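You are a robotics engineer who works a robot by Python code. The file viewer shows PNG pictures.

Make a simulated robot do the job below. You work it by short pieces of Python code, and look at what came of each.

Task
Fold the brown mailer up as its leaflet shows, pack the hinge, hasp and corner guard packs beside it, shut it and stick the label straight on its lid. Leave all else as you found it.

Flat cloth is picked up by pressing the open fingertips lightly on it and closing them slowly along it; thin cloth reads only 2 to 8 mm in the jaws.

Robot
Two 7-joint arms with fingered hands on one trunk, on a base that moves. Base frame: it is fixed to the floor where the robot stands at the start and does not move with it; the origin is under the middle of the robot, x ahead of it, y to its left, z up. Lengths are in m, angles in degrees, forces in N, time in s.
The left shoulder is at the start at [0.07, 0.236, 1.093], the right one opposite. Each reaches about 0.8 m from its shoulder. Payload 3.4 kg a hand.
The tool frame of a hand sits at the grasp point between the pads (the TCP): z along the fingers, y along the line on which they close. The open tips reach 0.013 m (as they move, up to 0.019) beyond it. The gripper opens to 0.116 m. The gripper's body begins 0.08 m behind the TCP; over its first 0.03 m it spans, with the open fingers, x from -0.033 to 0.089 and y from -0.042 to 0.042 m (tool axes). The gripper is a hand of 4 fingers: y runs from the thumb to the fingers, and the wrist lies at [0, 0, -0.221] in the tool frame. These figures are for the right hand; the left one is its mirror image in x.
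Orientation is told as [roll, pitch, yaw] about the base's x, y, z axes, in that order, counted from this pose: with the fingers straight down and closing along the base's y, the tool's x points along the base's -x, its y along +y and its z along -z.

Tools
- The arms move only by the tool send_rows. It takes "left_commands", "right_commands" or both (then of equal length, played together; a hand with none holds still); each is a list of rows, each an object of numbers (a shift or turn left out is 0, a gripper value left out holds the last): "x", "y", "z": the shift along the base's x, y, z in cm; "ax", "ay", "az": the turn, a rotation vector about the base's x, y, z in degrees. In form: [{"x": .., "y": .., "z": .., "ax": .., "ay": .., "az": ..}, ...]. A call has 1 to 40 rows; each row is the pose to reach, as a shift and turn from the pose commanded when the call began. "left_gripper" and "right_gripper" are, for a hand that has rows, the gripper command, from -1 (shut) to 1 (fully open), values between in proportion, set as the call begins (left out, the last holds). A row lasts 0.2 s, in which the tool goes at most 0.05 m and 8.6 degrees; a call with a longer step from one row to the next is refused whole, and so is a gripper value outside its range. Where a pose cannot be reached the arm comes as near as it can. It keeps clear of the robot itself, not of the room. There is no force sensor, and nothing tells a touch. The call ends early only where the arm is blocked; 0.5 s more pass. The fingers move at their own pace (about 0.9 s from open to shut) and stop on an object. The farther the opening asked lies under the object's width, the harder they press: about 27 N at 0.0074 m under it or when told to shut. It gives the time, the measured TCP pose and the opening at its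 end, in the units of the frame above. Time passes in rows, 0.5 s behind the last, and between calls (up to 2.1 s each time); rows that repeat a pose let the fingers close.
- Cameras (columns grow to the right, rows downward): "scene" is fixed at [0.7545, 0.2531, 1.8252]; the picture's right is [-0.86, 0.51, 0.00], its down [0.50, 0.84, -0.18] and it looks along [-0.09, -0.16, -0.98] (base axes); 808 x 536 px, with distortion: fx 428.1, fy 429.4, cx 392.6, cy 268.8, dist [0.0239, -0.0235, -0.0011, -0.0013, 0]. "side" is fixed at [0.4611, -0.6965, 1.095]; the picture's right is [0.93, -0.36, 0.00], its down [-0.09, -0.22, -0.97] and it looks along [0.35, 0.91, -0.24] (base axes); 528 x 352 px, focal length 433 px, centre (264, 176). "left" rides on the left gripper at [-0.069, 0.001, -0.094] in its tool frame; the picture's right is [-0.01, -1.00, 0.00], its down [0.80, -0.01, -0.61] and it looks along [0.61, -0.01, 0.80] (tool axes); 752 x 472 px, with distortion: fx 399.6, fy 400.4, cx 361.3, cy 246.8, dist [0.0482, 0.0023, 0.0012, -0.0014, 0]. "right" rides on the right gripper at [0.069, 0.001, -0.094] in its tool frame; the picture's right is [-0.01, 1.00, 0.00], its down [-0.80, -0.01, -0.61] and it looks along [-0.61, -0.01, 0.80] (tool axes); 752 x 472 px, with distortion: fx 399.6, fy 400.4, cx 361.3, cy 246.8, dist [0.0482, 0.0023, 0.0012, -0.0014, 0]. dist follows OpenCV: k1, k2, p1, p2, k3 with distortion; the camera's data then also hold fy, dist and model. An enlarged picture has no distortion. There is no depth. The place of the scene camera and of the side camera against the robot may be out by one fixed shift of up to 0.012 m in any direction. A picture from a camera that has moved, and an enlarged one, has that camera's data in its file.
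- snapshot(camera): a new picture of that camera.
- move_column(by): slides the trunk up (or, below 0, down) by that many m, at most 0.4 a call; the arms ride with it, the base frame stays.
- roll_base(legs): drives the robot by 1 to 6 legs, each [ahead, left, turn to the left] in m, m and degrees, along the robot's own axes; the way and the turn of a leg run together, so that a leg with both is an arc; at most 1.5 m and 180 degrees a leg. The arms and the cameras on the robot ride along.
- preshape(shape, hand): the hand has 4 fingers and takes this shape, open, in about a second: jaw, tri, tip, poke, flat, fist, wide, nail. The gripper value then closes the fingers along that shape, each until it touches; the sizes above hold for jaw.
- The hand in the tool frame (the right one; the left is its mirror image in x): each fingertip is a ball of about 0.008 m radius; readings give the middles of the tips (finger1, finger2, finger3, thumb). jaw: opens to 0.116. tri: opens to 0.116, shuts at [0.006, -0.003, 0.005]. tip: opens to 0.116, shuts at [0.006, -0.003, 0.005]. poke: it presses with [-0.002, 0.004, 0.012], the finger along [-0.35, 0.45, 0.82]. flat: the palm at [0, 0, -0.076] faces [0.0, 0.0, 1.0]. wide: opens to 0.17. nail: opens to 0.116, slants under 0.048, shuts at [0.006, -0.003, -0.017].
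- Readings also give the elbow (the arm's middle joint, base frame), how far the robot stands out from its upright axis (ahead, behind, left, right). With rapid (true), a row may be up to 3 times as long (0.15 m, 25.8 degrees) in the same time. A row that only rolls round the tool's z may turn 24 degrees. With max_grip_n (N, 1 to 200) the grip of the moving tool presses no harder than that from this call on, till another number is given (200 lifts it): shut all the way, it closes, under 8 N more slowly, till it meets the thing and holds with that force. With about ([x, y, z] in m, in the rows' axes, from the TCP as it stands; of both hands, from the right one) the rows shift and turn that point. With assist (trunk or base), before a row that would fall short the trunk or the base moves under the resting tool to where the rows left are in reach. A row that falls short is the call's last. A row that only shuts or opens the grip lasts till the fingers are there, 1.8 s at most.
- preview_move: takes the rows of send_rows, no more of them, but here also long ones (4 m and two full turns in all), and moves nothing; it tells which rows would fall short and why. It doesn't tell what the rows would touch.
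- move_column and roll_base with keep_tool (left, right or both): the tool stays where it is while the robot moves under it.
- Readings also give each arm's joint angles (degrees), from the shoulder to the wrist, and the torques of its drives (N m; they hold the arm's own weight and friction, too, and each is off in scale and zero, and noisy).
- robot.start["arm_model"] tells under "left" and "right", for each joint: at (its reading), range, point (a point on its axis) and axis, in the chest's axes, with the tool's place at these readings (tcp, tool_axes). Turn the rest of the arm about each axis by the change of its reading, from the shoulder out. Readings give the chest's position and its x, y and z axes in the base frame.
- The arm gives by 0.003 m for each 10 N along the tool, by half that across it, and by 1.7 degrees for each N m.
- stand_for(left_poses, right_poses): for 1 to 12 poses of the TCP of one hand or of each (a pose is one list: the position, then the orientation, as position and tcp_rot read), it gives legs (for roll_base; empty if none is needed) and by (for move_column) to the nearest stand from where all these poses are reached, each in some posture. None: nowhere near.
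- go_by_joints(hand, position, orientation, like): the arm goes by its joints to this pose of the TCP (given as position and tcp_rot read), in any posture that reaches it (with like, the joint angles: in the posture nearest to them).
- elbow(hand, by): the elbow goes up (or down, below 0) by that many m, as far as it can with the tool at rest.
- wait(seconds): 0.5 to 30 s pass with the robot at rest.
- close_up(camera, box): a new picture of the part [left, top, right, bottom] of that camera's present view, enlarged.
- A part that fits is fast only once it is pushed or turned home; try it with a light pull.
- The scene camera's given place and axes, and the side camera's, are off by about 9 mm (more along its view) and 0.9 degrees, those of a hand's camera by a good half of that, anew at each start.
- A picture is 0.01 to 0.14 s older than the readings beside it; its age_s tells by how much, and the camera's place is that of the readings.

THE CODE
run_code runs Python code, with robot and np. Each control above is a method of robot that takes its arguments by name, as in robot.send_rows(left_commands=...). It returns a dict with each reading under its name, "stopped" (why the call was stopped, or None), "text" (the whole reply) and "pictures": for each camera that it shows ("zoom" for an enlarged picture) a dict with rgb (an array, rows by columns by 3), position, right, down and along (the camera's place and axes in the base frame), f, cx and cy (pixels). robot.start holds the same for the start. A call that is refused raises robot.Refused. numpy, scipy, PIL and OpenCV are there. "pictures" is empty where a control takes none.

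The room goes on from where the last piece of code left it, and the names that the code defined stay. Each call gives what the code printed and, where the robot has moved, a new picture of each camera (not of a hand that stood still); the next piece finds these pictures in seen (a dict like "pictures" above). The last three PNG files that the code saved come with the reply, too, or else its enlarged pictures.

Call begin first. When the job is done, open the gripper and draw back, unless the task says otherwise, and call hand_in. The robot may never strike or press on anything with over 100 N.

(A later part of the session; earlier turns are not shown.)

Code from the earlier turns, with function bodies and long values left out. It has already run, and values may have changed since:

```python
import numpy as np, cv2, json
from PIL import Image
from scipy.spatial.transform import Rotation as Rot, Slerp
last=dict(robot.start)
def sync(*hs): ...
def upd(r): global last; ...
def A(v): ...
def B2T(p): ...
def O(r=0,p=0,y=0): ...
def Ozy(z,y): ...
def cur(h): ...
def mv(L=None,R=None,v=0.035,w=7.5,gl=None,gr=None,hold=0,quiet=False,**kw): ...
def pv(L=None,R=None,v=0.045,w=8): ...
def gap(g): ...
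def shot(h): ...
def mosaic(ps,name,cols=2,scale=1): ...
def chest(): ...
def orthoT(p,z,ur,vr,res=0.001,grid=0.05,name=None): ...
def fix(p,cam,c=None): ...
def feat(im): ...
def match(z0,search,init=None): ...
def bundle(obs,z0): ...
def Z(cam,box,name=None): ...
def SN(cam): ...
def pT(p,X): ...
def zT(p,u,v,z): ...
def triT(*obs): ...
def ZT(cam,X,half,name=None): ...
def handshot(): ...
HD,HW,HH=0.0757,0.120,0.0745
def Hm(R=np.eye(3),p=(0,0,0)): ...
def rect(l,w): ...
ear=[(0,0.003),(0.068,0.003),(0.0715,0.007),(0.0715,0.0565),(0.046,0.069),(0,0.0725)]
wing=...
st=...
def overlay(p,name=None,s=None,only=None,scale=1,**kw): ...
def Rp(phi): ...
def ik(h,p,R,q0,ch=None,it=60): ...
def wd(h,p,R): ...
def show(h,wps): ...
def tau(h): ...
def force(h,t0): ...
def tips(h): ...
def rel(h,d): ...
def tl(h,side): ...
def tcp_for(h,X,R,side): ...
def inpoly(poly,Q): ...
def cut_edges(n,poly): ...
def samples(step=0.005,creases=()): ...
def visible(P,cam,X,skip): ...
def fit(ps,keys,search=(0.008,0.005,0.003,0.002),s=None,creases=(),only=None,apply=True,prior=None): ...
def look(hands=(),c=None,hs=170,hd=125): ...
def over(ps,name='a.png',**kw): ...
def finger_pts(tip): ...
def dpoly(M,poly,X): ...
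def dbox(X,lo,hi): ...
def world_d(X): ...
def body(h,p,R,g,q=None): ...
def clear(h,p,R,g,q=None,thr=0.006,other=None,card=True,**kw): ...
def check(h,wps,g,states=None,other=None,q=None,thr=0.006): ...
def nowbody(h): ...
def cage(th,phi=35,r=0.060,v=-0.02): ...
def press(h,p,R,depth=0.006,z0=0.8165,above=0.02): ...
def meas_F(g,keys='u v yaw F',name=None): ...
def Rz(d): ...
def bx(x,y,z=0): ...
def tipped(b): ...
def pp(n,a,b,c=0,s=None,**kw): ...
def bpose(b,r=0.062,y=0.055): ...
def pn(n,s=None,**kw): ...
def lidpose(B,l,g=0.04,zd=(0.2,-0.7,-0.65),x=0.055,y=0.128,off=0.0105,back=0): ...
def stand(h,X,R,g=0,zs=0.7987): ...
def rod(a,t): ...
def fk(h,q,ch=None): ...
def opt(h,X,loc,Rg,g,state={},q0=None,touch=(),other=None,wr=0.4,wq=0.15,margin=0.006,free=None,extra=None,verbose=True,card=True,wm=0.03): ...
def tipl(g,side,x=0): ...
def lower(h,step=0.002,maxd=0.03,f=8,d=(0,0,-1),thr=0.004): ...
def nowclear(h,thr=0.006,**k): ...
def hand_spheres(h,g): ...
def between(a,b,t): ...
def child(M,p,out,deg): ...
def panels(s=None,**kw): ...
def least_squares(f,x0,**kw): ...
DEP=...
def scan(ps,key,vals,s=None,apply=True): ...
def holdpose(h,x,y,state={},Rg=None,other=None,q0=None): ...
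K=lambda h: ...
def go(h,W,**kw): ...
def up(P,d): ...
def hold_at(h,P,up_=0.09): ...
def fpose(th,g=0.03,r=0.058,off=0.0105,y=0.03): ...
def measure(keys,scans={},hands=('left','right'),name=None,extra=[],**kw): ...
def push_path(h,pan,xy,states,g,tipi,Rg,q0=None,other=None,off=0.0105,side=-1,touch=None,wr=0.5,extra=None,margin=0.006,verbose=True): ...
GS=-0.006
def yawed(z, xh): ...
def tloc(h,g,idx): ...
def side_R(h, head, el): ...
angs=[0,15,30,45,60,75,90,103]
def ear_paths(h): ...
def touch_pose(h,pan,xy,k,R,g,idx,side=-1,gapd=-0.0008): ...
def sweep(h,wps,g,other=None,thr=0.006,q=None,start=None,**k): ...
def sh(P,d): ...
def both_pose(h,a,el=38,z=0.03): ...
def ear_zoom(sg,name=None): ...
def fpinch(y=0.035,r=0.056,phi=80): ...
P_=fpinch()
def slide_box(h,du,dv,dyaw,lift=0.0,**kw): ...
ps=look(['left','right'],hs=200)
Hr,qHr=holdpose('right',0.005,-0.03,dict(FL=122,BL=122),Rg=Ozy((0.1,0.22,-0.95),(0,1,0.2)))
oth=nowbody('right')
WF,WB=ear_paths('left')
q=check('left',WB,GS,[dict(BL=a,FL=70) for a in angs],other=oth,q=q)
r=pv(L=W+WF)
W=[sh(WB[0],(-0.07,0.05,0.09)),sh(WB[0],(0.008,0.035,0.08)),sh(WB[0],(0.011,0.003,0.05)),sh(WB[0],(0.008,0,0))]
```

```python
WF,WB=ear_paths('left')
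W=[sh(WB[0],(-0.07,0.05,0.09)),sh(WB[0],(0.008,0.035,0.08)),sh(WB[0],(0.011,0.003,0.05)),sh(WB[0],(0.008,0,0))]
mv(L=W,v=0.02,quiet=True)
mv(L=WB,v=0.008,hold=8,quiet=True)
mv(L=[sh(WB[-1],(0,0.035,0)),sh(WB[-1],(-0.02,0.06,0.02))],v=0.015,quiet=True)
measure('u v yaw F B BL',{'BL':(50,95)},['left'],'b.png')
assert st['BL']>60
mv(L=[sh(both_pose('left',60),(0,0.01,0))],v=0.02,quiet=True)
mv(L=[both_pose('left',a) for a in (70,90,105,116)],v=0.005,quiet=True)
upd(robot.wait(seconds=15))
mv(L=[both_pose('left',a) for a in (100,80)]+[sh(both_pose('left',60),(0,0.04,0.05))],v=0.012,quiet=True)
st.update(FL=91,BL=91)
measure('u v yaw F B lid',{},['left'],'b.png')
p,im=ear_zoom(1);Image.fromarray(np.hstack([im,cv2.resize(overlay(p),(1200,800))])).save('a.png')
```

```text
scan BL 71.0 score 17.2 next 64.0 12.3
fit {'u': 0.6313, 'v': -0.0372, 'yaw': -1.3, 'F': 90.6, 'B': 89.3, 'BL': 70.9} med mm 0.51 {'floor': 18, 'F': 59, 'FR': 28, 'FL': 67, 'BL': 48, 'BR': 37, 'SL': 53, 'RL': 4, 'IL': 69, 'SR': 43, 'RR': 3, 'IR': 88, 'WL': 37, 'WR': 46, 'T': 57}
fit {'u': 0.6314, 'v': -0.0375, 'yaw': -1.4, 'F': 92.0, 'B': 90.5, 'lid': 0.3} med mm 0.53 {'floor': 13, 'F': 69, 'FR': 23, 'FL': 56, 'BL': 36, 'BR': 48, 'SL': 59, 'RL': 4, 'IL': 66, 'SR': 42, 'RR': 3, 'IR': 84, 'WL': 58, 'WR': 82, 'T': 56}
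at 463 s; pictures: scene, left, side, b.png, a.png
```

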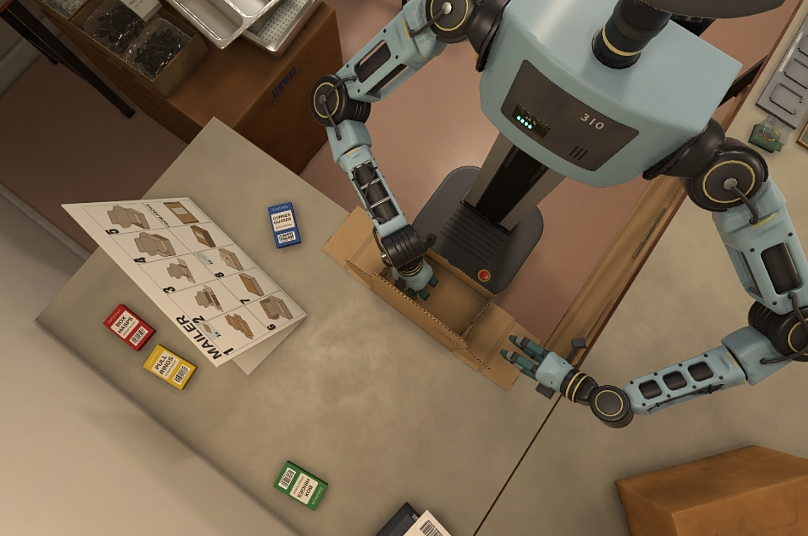

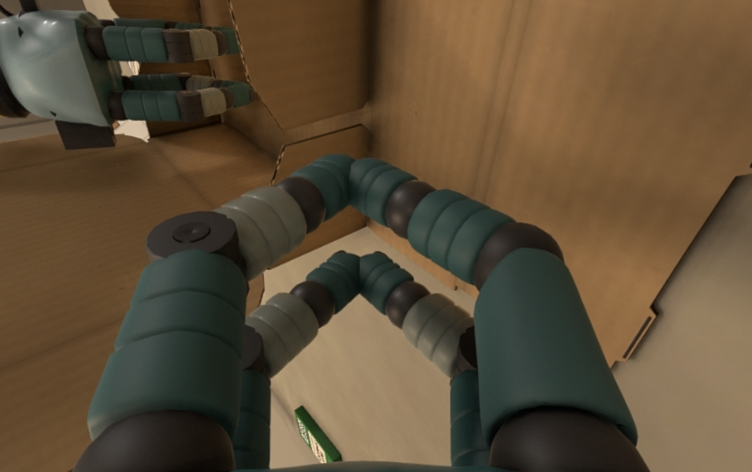

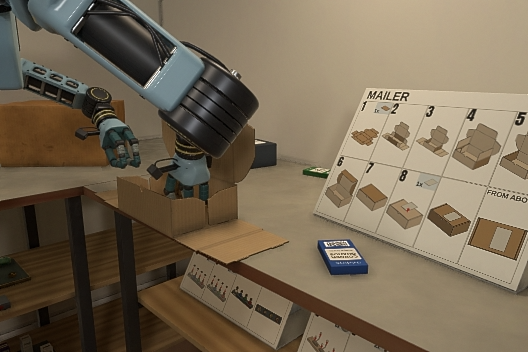

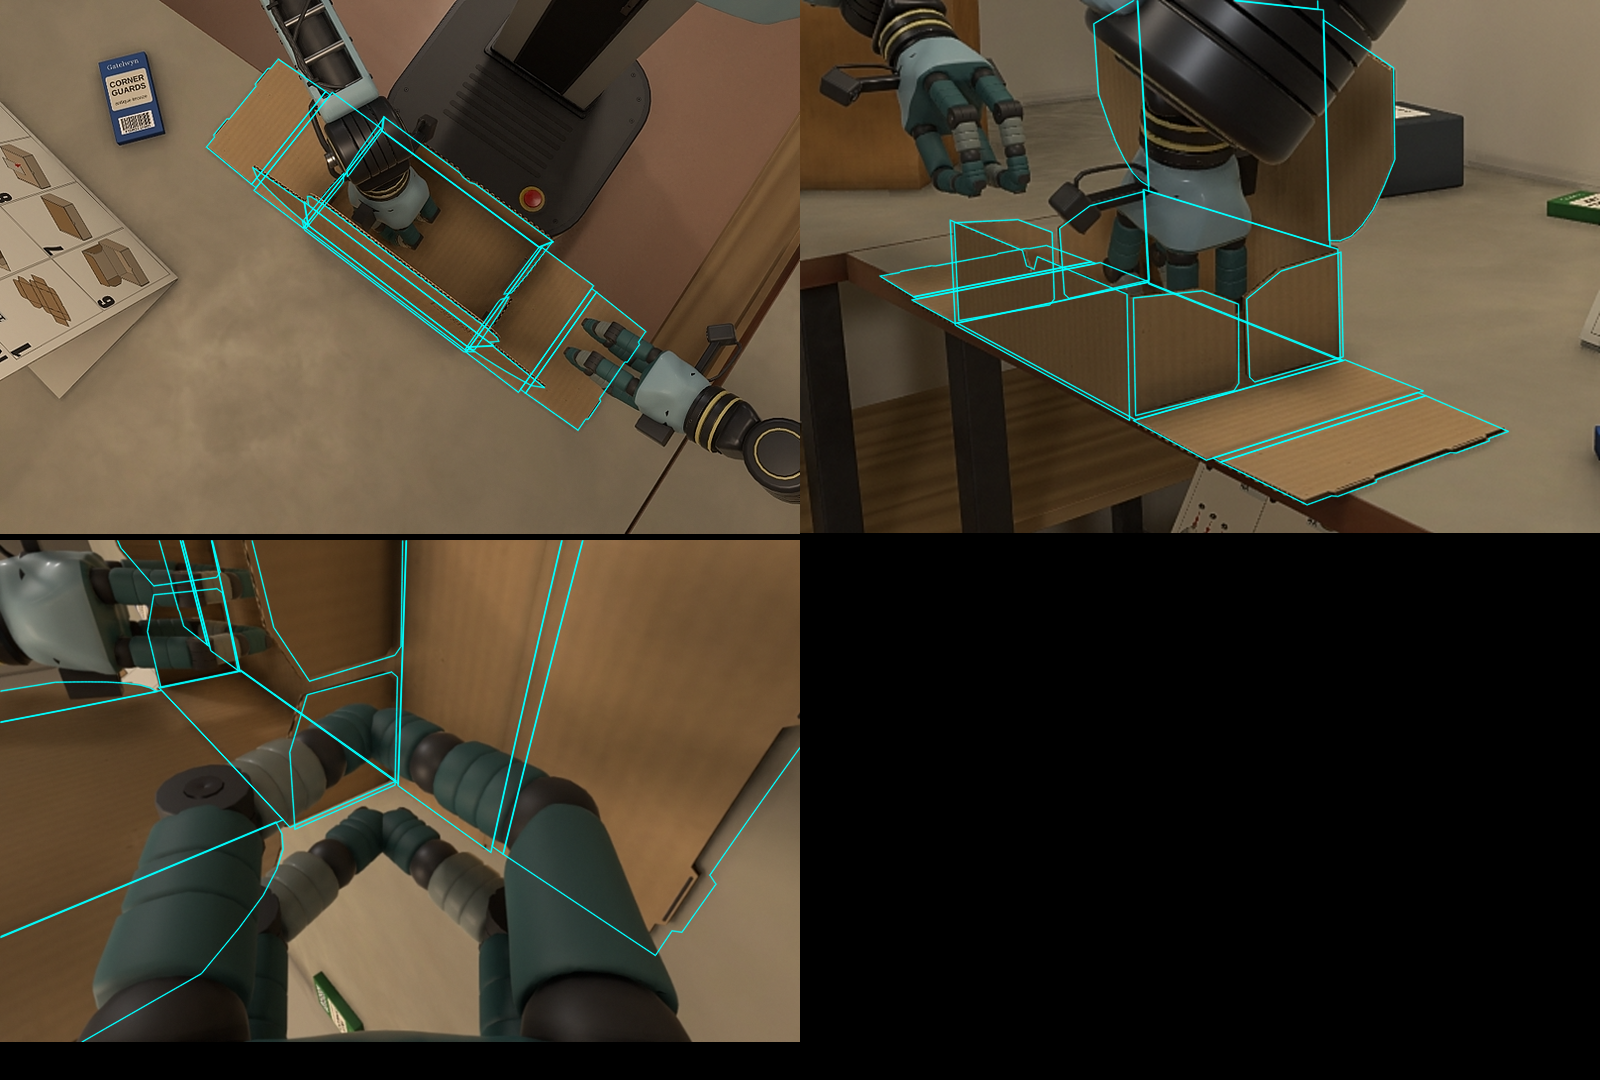

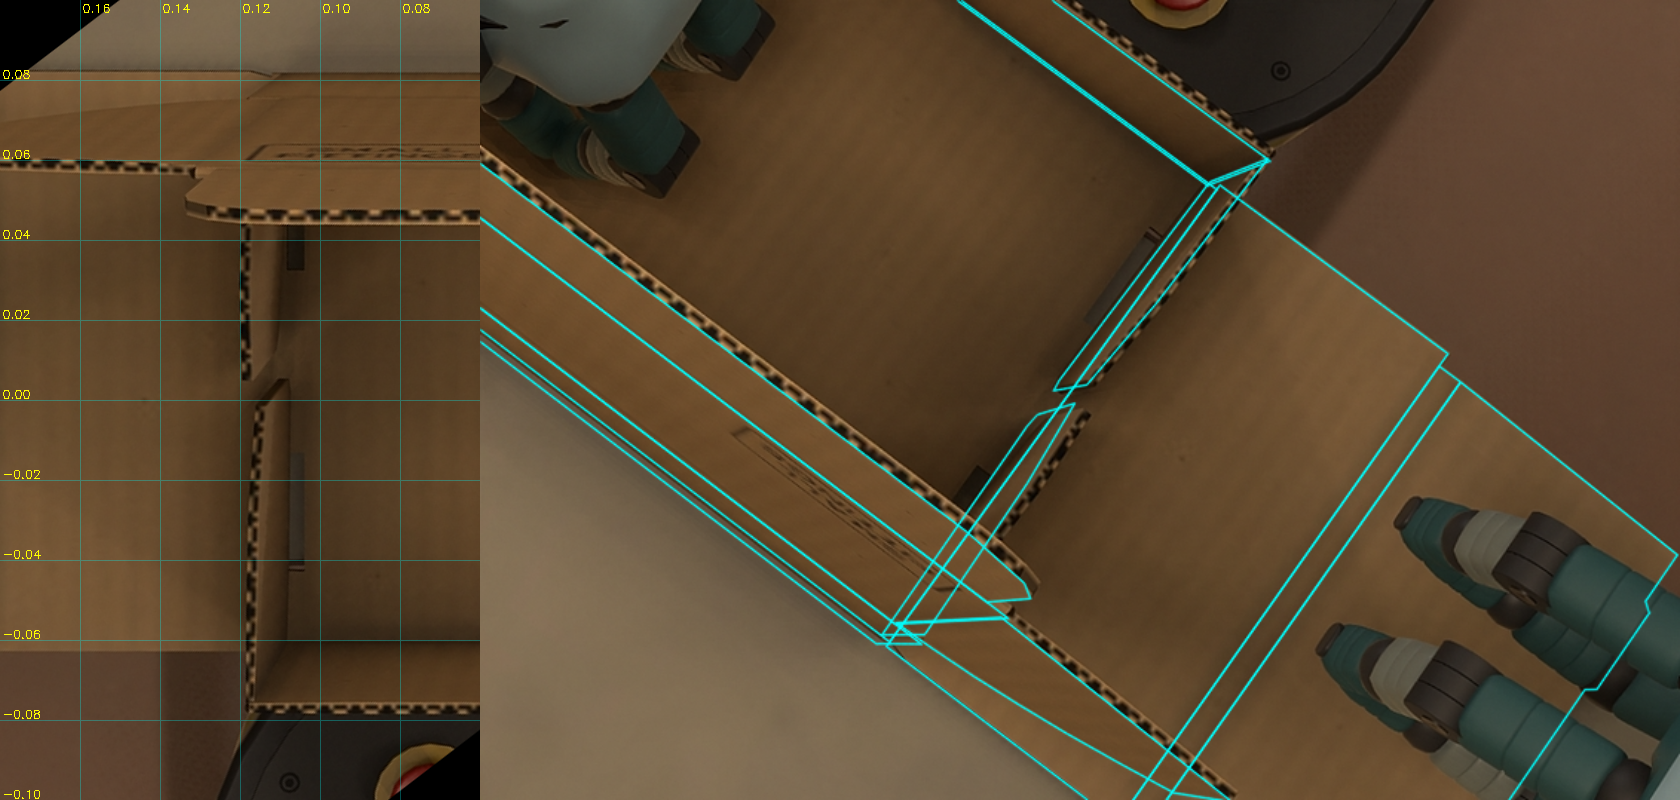

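```python
Rl=Rz(st['yaw'])@Rp(55)
P0=touch_pose('left','lid',(0.07,0.085),dict(B=95,lid=1),Rl,GS,[0,1,2,3],side=1)
P1_=touch_pose('left','lid',(0.07,0.085),dict(B=85,lid=-1),Rl,GS,[0,1,2,3],side=1)
W=[((0.60,0.15,0.95),O(0,0,130)),sh(P0,(-0.02,0,0)),P0]
sweep('left',W,GS,oth);check('left',[P1_],GS,[dict(B=85,lid=-1)],other=oth);r=pv(L=W+[P1_]);assert 'every row' in r['text']
mv(L=W,v=0.025,quiet=True);mv(L=P1_,v=0.005,hold=3,quiet=True);mv(L=sh(P0,(-0.02,0,0)),v=0.015,quiet=True)
st['lid']=0;measure('u v yaw B lid',{'B':(80,93)},['left'],'b.png')
R_=Rz(st['yaw'])@Rp(85);Pc=(pp('F',0.06,-0.06,0)-R_@A([0,0,0.005]),R_)
W=[up(Pc,0.05),Pc];sweep('left',W,0.03,oth);r=pv(L=W);assert 'every row' in r['text']
mv(L=W[0],gl=gap(0.03),hold=1,quiet=True);mv(L=Pc,v=0.015,hold=1,quiet=True)
mv(L=(pp('F',0.06,-0.06,0.0083,F=87.5)-R_@tl('left',-1),R_),v=0.004,hold=2)
mv(L=rel('left',(0.012,0,0)),v=0.006,hold=1,quiet=True)
measure('u v yaw F',{'F':(83,97)},['left'],'a.png');
```

```text
sweep left [] q [ 77.  38. -99. 127.  36. -84. -86.]
0 [0.707 0.046 0.947] d 0.343 [ 78  36 -98 119  39 -80 -91]  ['prox2-lid:-1', 'prox3-WL:0']
every row is in reach
left fingertips at the last pose, as now bent (base frame): [[0.621, 0.335, 0.94], [0.636, 0.3, 0.942], [0.644, 0.303, 0.948], [0.626, 0.337, 0.948]]
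scan B 85.5 score 98.6 next 81.0 45.8
fit {'u': 0.6315, 'v': -0.0375, 'yaw': -1.3, 'B': 82.9, 'lid': 4.2} med mm 0.55 {'floor': 20, 'F': 64, 'FR': 19, 'BL': 55, 'BR': 42, 'SL': 28, 'RL': 3, 'IL': 77, 'RR': 3, 'IR': 83, 'FL': 34, 'SR': 26, 'WL': 12, 'WR': 41, 'T': 1}
sweep left [(34.0, 'mid2-other wp1')] q [ 68.  32. -99. 120.  59. -83. -89.]
every row is in reach
left fingertips at the last pose, as now bent (base frame): [[0.489, 0.255, 0.859], [0.505, 0.221, 0.86], [0.514, 0.224, 0.861], [0.497, 0.258, 0.862]]
left p [0.5387 0.026  0.8621] rpy [-5.1  0.1 88.6] err mm [0.1 0.9 0.8] deg 0.2 gap 0.0301 q [67.3, 32.0, -100.0, 123.8, 56.5, -83.5, -85.5]
scan F 88.5 score 58.9 next 84.0 41.4
fit {'u': 0.6311, 'v': -0.0374, 'yaw': -1.3, 'F': 88.7} med mm 0.56 {'floor': 38, 'F': 64, 'FR': 19, 'FL': 51, 'BL': 29, 'BR': 39, 'SL': 32, 'RL': 3, 'IL': 76, 'IR': 85, 'SR': 31, 'RR': 2, 'WL': 14, 'WR': 33}
at 477 s; pictures: scene, left, side, b.png, a.png
```

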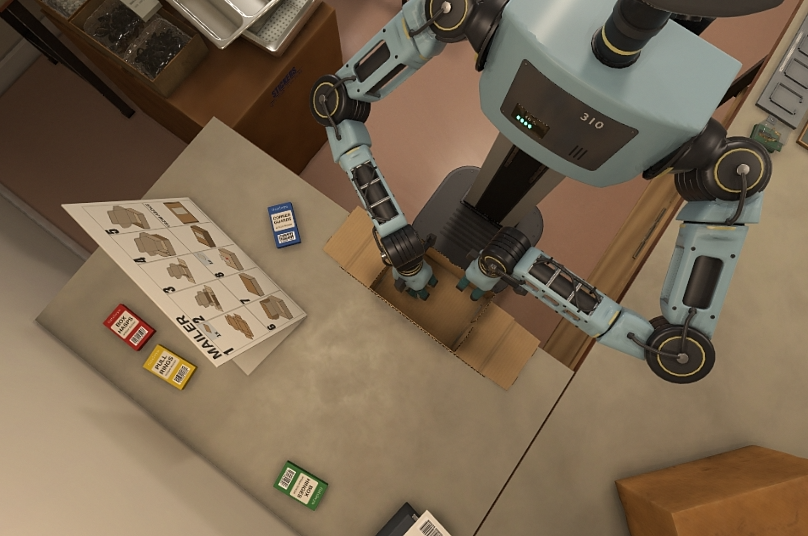

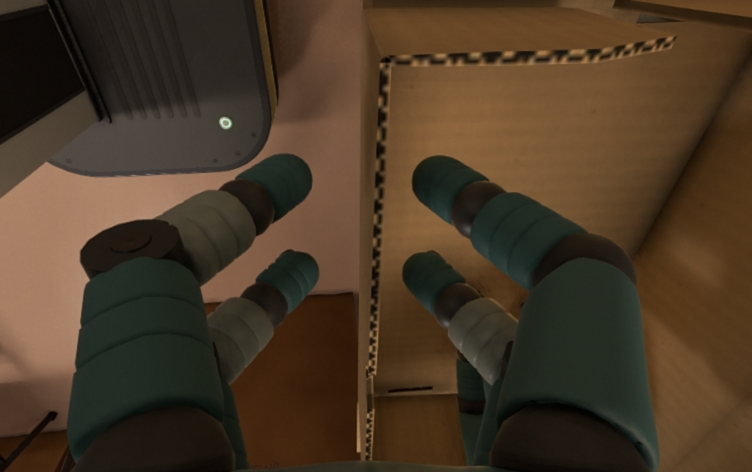

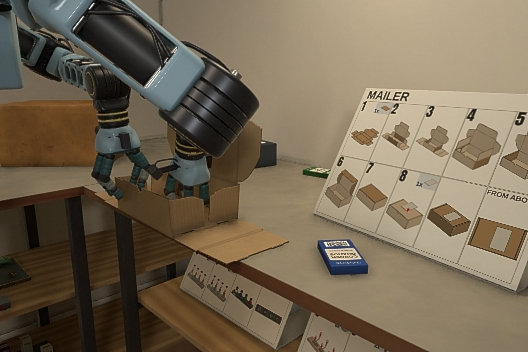

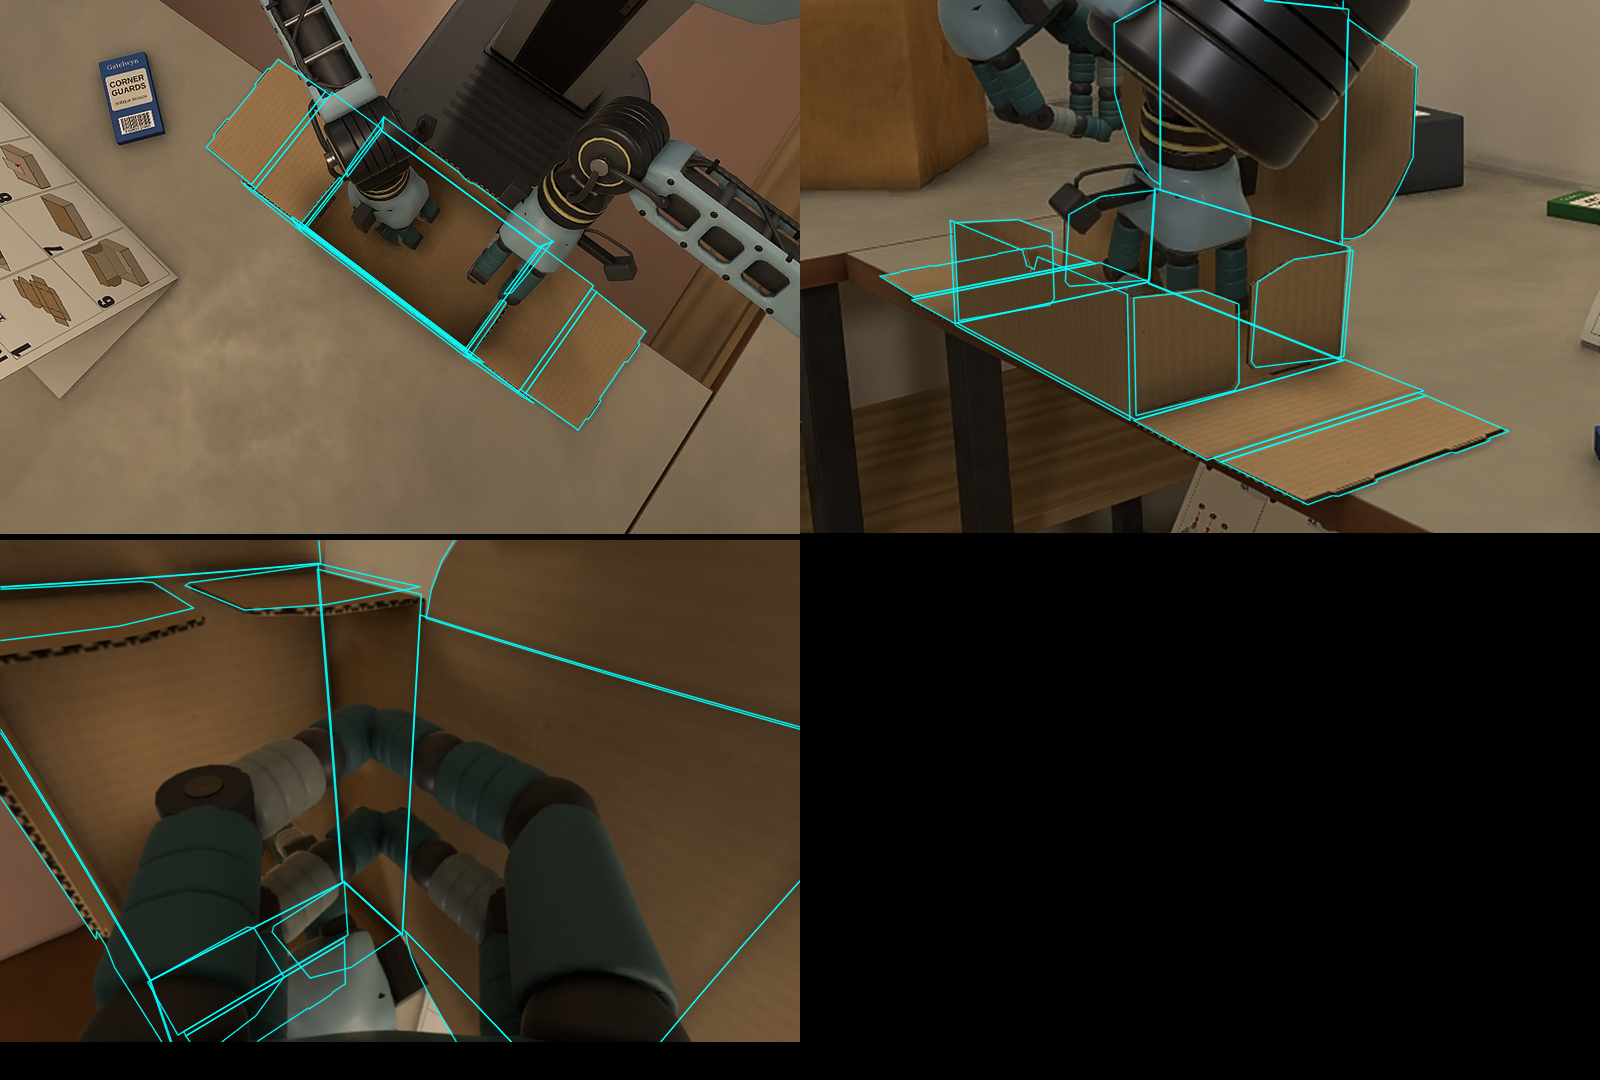

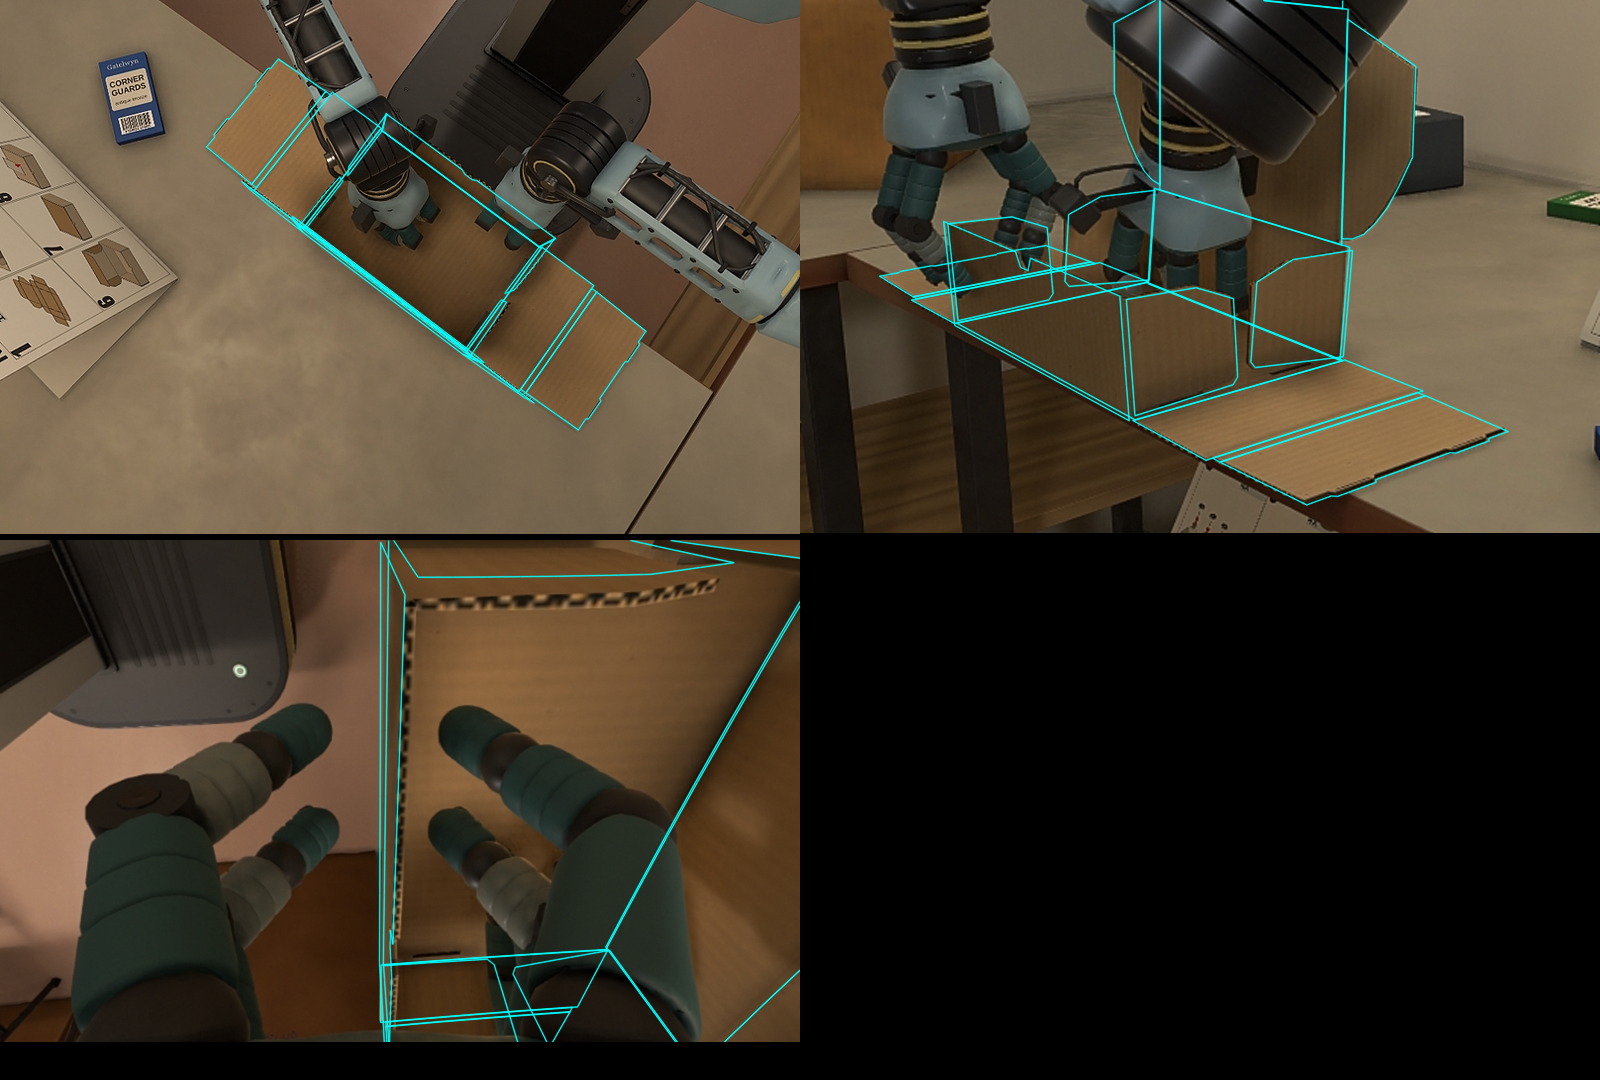

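```python
HW=0.119
def _pan(s=None,**kw):
    s=dict(s or st);s.update(kw)
    M=Hm(Rot.from_euler('xyz',[s['roll'],s['pitch'],s['yaw']],degrees=True).as_matrix(),(s['u'],s['v'],s['z']))
    P={'floor':(M,[(-HD,-HW),(HD,-HW),(HD,HW),(-HD,HW)])}
    F=child(M,(-HD,0),180,s['F']);P['F']=(F,[(0,-.1175),(HH,-.1175),(HH,-.01),(HH-.009,-.005),(HH-.009,.005),(HH,.01),(HH,.1175),(0,.1175)])
    B=child(M,(HD,0),0,s['B']);P['B']=(B,rect(0.074,.1175))
    for n,W,sg in (('FR',F,1),('FL',F,-1),('BL',B,1),('BR',B,-1)):
        P[n]=(child(W,(0,sg*.1155),90*sg,s[n]),[(a+(0.001 if a else 0),-sg*b) for a,b in ear])
    for n,sg in (('L',1),('R',-1)):
        S_=child(M,(0,sg*HW),90*sg,s['S'+n]);P['S'+n]=(S_,rect(0.076,0.0772))
        R_=child(S_,(0.076,0),0,s['R'+n]);P['R'+n]=(R_,rect(0.005,0.073))
        P['I'+n]=(child(R_,(0.005,0),0,s['I'+n]),[(0,-.073),(.074,-.0703),(.074,-.055),(.0765,-.053),(.0765,-.028),(.074,-.026),(.074,.026),(.0765,.028),(.0765,.053),(.074,.055),(.074,.0703),(0,.073)])
    Lm=child(B,(0.074,0),0,s['lid']);P['lid']=(Lm,rect(0.149,.1095))
    for n,sg in (('WL',1),('WR',-1)): P[n]=(child(Lm,(0,sg*.108),90*sg,s[n]),[(a+(0.001 if a else 0),-sg*b) for a,b in wing])
    P['T']=(child(Lm,(0.149,0),0,s['T']),[(0,-.104),(.047,-.104),(.06,-.0995),(.069,-.084),(.069,.084),(.06,.0995),(.047,.104),(0,.104)])
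    return P
st.update(B=84.5,lid=1.5)
mv(L=(pp('F',0.06,-0.06,0)-R_@A([0,0,0.005]),R_),v=0.005,quiet=True);mv(gl=-1,hold=4,max_grip_n=12,quiet=True)
mv(R=(Hr[0]+A([-0.005,0,0.015]),None),v=0.01,quiet=True)
slide_box('left',-0.013,0,1.3,quiet=True)
mv(gl=gap(0.03),hold=3,quiet=True)
Hr=(Hr[0]+A([-0.013,-0.003,0]),Hr[1]);mv(R=up(Hr,0.008),hold=1,quiet=True);lower('right',0.003,thr=0.0045)
mv(L=[rel('left',(0,0,0.05)),((0.52,0.14,0.93),O(0,0,120))],v=0.025,quiet=True)
ps=look(['left'],hs=200);scan(ps,'u',st['u']+np.arange(-0.006,0.008,0.001));fit(ps,'u v yaw F B',search=(0.005,0.003,0.002));over(ps)
oth=nowbody('right')
def raise_path(h,ss,xin=0.012,r=0.06):
    sg=1 if h=='left' else -1;s='L' if h=='left' else 'R';out=[]
    for a in ss:
        # hand points ahead and a little down; camera outboard at the end, below at the start
        z=A([np.cos(np.radians(18)),-sg*0.25*max(a,0)/90,-np.sin(np.radians(18))]);n=pn('S'+s,**{'S'+s:max(a,0)})
        z=Rz(st['yaw'])@z/np.linalg.norm(z);x=n*sg;x=x-z*(x@z);x/=np.linalg.norm(x);R=np.stack([x,np.cross(z,x),z],1)
        out.append(touch_pose(h,'S'+s,(r,sg*(0.0772-xin)),{'S'+s:a},R,GS,[1,2]))
    return out
ss=[0,10,20,30,40,50,60,70,80,90];WS=raise_path('left',ss)
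W=[((0.49,0.16,0.86),Rz(0)@Rp(60)),sh(WS[0],(-0.04,0,-0.008)),sh(WS[0],(0,0,-0.008))]
q=sweep('left',W,GS,oth);check('left',WS,GS,[dict(SL=a) for a in ss],other=oth,q=q);pv(L=W+WS);
```

```text
lowered 4 at [ 0.6206 -0.0734  0.8171] lag 4.8 F [-1.2 -4.7 14.3]
scan u 0.6201032085820384 score 143.3 next 0.6121032085820384 0.0
fit {'u': 0.6202, 'v': -0.0368, 'yaw': -0.1, 'F': 89.0, 'B': 84.3} med mm 0.52 {'floor': 36, 'F': 102, 'FR': 36, 'FL': 64, 'BL': 29, 'BR': 54, 'SL': 60, 'IL': 118, 'SR': 43, 'IR': 94, 'WL': 17, 'WR': 29}
sweep left [(np.float64(-10.118902725295847), 'IK wp1')] q [  33.   39. -124.  101.  -53.  -94.   41.]
0 [0.545 0.142 0.767] d 0.404 [  34   40 -124  103  -53  -94   40]  ['mid1-SL:-1', 'mid2-RL:0', 'mid2-IL:2']
1 [0.545 0.148 0.779] d 0.391 [  37   42 -127  107  -54  -94   29]  ['mid2-SL:-1', 'mid2-RL:-1', 'mid2-IL:0']
2 [0.545 0.151 0.791] d 0.378 [  40   44 -130  110  -54  -93   19]  ['mid2-SL:-1', 'mid2-RL:-1', 'mid2-IL:-1']
3 [0.546 0.151 0.803] d 0.366 [  44   46 -133  113  -55  -93    8]  ['mid2-SL:-1', 'mid2-RL:-1', 'mid2-IL:-1']
4 [0.548 0.15  0.815] d 0.353 [  47   47 -136  117  -55  -93   -2]  ['mid2-SL:-1', 'mid2-RL:-1', 'mid2-IL:-1']
5 [0.549 0.145 0.827] d 0.342 [  50   48 -138  119  -55  -92  -12]  ['mid2-SL:-1', 'mid2-RL:-1', 'mid2-IL:-1']
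6 [0.55  0.139 0.837] d 0.333 [  53   48 -140  122  -55  -92  -22]  ['mid1-SL:-1', 'mid2-RL:-1', 'mid2-IL:-1']
7 [0.552 0.131 0.846] d 0.325 [  56   47 -142  123  -55  -92  -32]  ['mid1-SL:-1', 'mid2-RL:-0', 'mid2-IL:0']
8 [0.553 0.122 0.853] d 0.319 [  58   46 -143  125  -54  -92  -41]  ['tip1-SL:-1', 'mid2-RL:1', 'mid2-IL:1']
9 [0.555 0.112 0.859] d 0.315 [  60   44 -145  126  -53  -92  -51]  ['mid1-F:3', 'tip1-FL:3', 'tip2-SL:-1', 'mid2-RL:1', 'mid2-IL:2']
left hand would fall short: row 1, 2, 3, 4, 5, 6, 7, 8, 9, 10, 11, 12 (row 1: joint 4 at its end (1 is at the shoulder); short by 0.068 m and 37.0 degrees; another posture of the arm reaches the last pose; with assist the robot looks for a place from which the rows are in reach)
left fingertips at the last pose, as now bent (base frame): [[0.459, 0.336, 0.835], [0.466, 0.299, 0.837], [0.48, 0.305, 0.881], [0.472, 0.342, 0.879]]
at 489 s; pictures: scene, right, left, side, a.png
```

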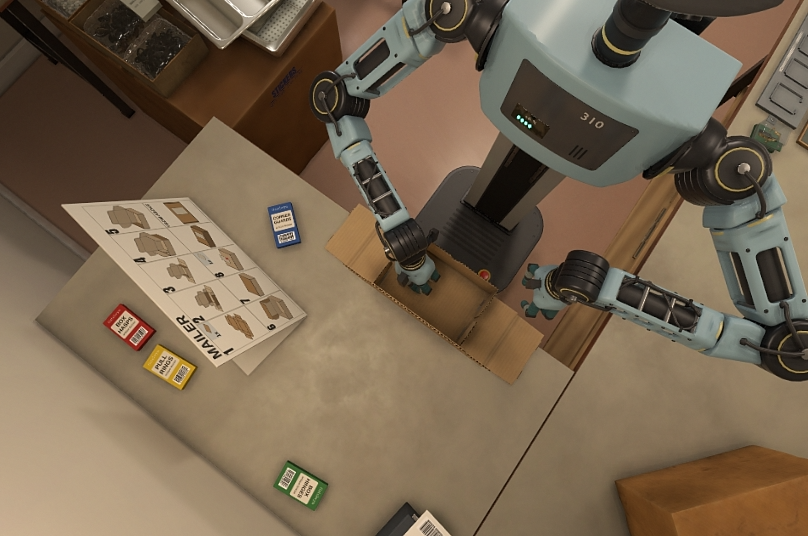

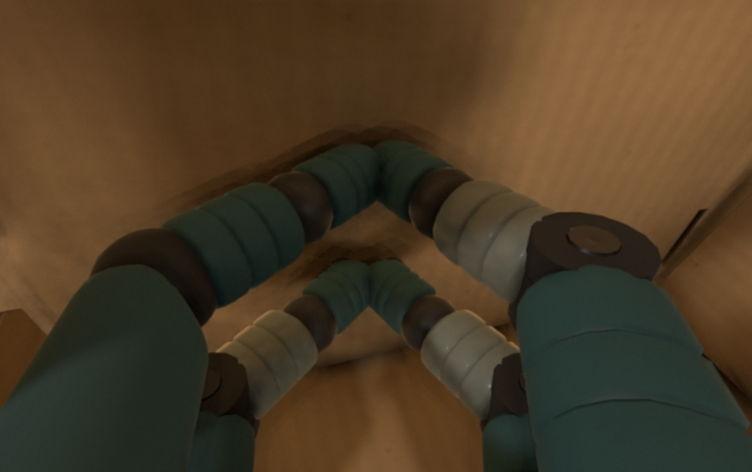

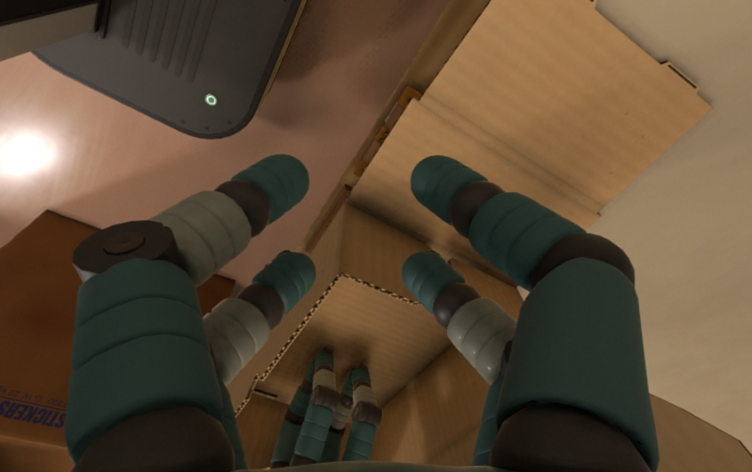

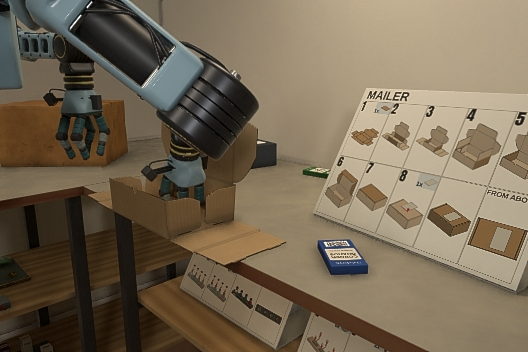

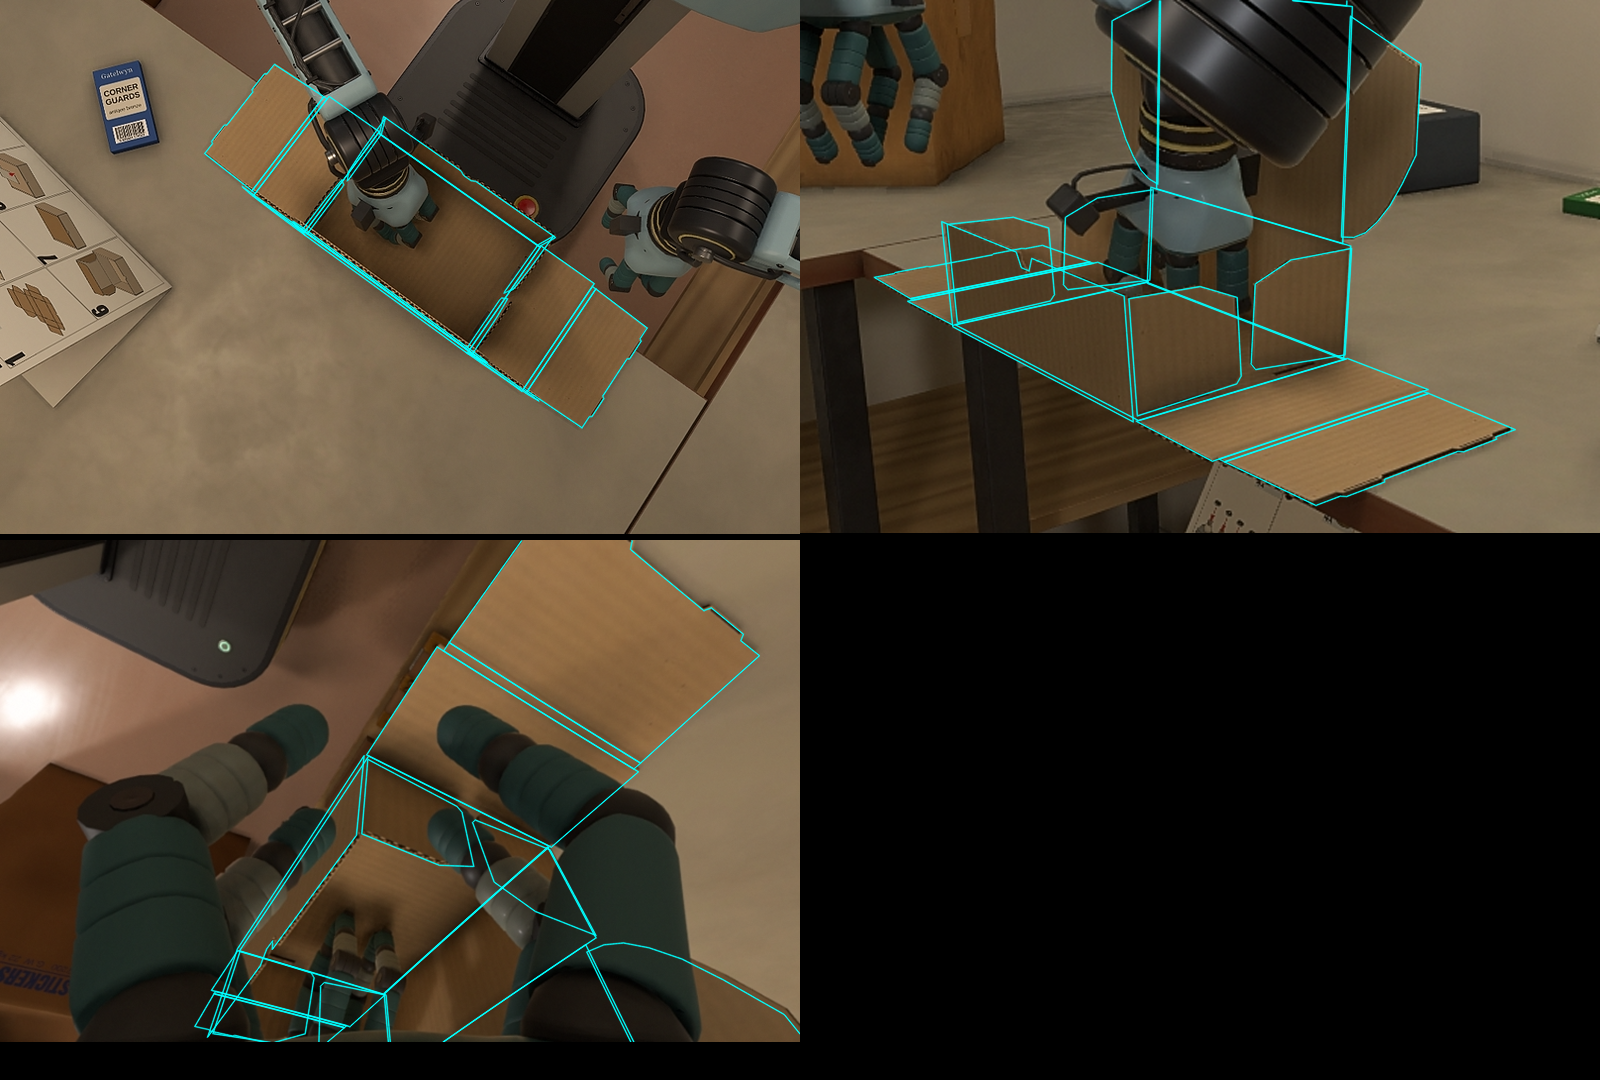

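```python
W=[((0.51,0.15,0.90),O(0,0,180)),((0.50,0.15,0.78),O(0,0,180)),((0.505,0.145,0.745),O(0,40,180)),sh(WS[0],(-0.03,0,-0.012)),sh(WS[0],(0,0,-0.008))]
print(W[2][1][:,2],WS[0][1][:,2])
q=sweep('left',W,GS,oth);r=pv(L=W+WS)
```

```text
[ 0.6428 -0.     -0.766 ] [ 0.9511 -0.0017 -0.309 ]
sweep left [] q [  23.   43. -111.  101.  -60.  -87.   37.]
every row is in reach
left fingertips at the last pose, as now bent (base frame): [[0.459, 0.336, 0.835], [0.466, 0.299, 0.837], [0.48, 0.305, 0.881], [0.472, 0.342, 0.879]]
at 489 s; pictures: scene, side
```

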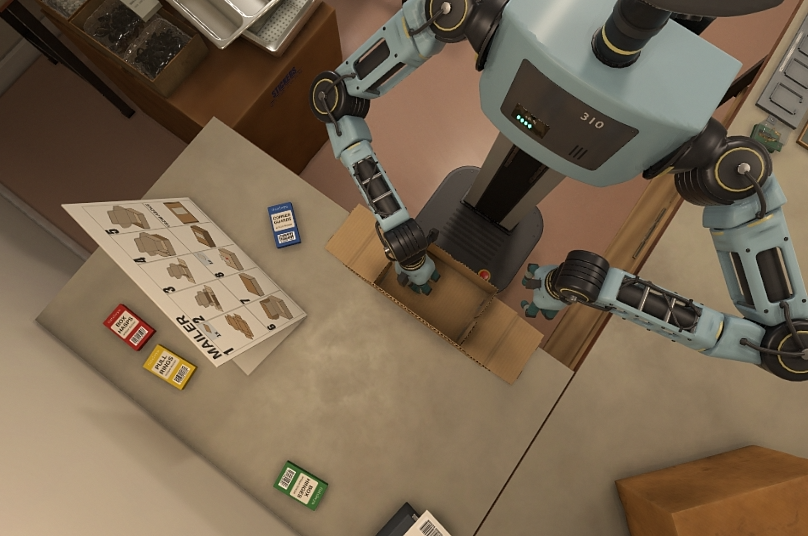

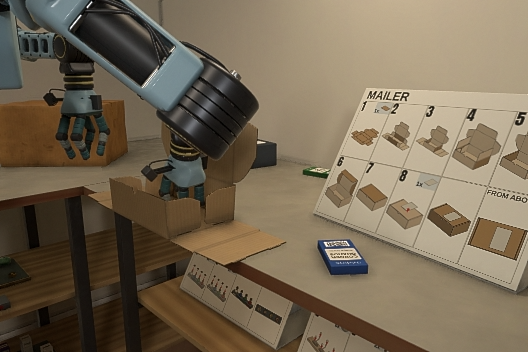

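```python
mv(L=W[:3],gl=-1,max_grip_n=200,quiet=True);mv(L=W[3:],v=0.015)
mv(L=WS[:7],v=0.008,w=5)
st.update(SL=60);measure('u v yaw SL RL',{'SL':(45,70)},['left'],'a.png');
```

```text
left p [0.5427 0.1428 0.7614] rpy [ -0.7  72.  179.5] err mm [-1.9  0.4  2.1] deg 0.3 gap 0.0001 q [24.2, 42.4, -113.1, 101.8, -59.2, -88.9, 36.4]
left p [0.5472 0.141  0.837 ] rpy [-69.5  29.7  90.8] err mm [-3.2  2.2 -0.3] deg 0.3 gap 0.0001 q [38.5, 55.3, -123.9, 122.1, -62.6, -84.1, -28.4]
scan SL 58.0 score 68.2 next 53.0 24.8
fit {'u': 0.6205, 'v': -0.0366, 'yaw': -0.3, 'SL': 58.4, 'RL': -0.3} med mm 0.54 {'floor': 31, 'F': 84, 'FR': 31, 'FL': 49, 'BL': 28, 'BR': 48, 'SL': 52, 'IL': 122, 'SR': 40, 'IR': 87, 'WL': 16, 'WR': 29, 'T': 2}
at 500 s; pictures: scene, left, side, a.png
```

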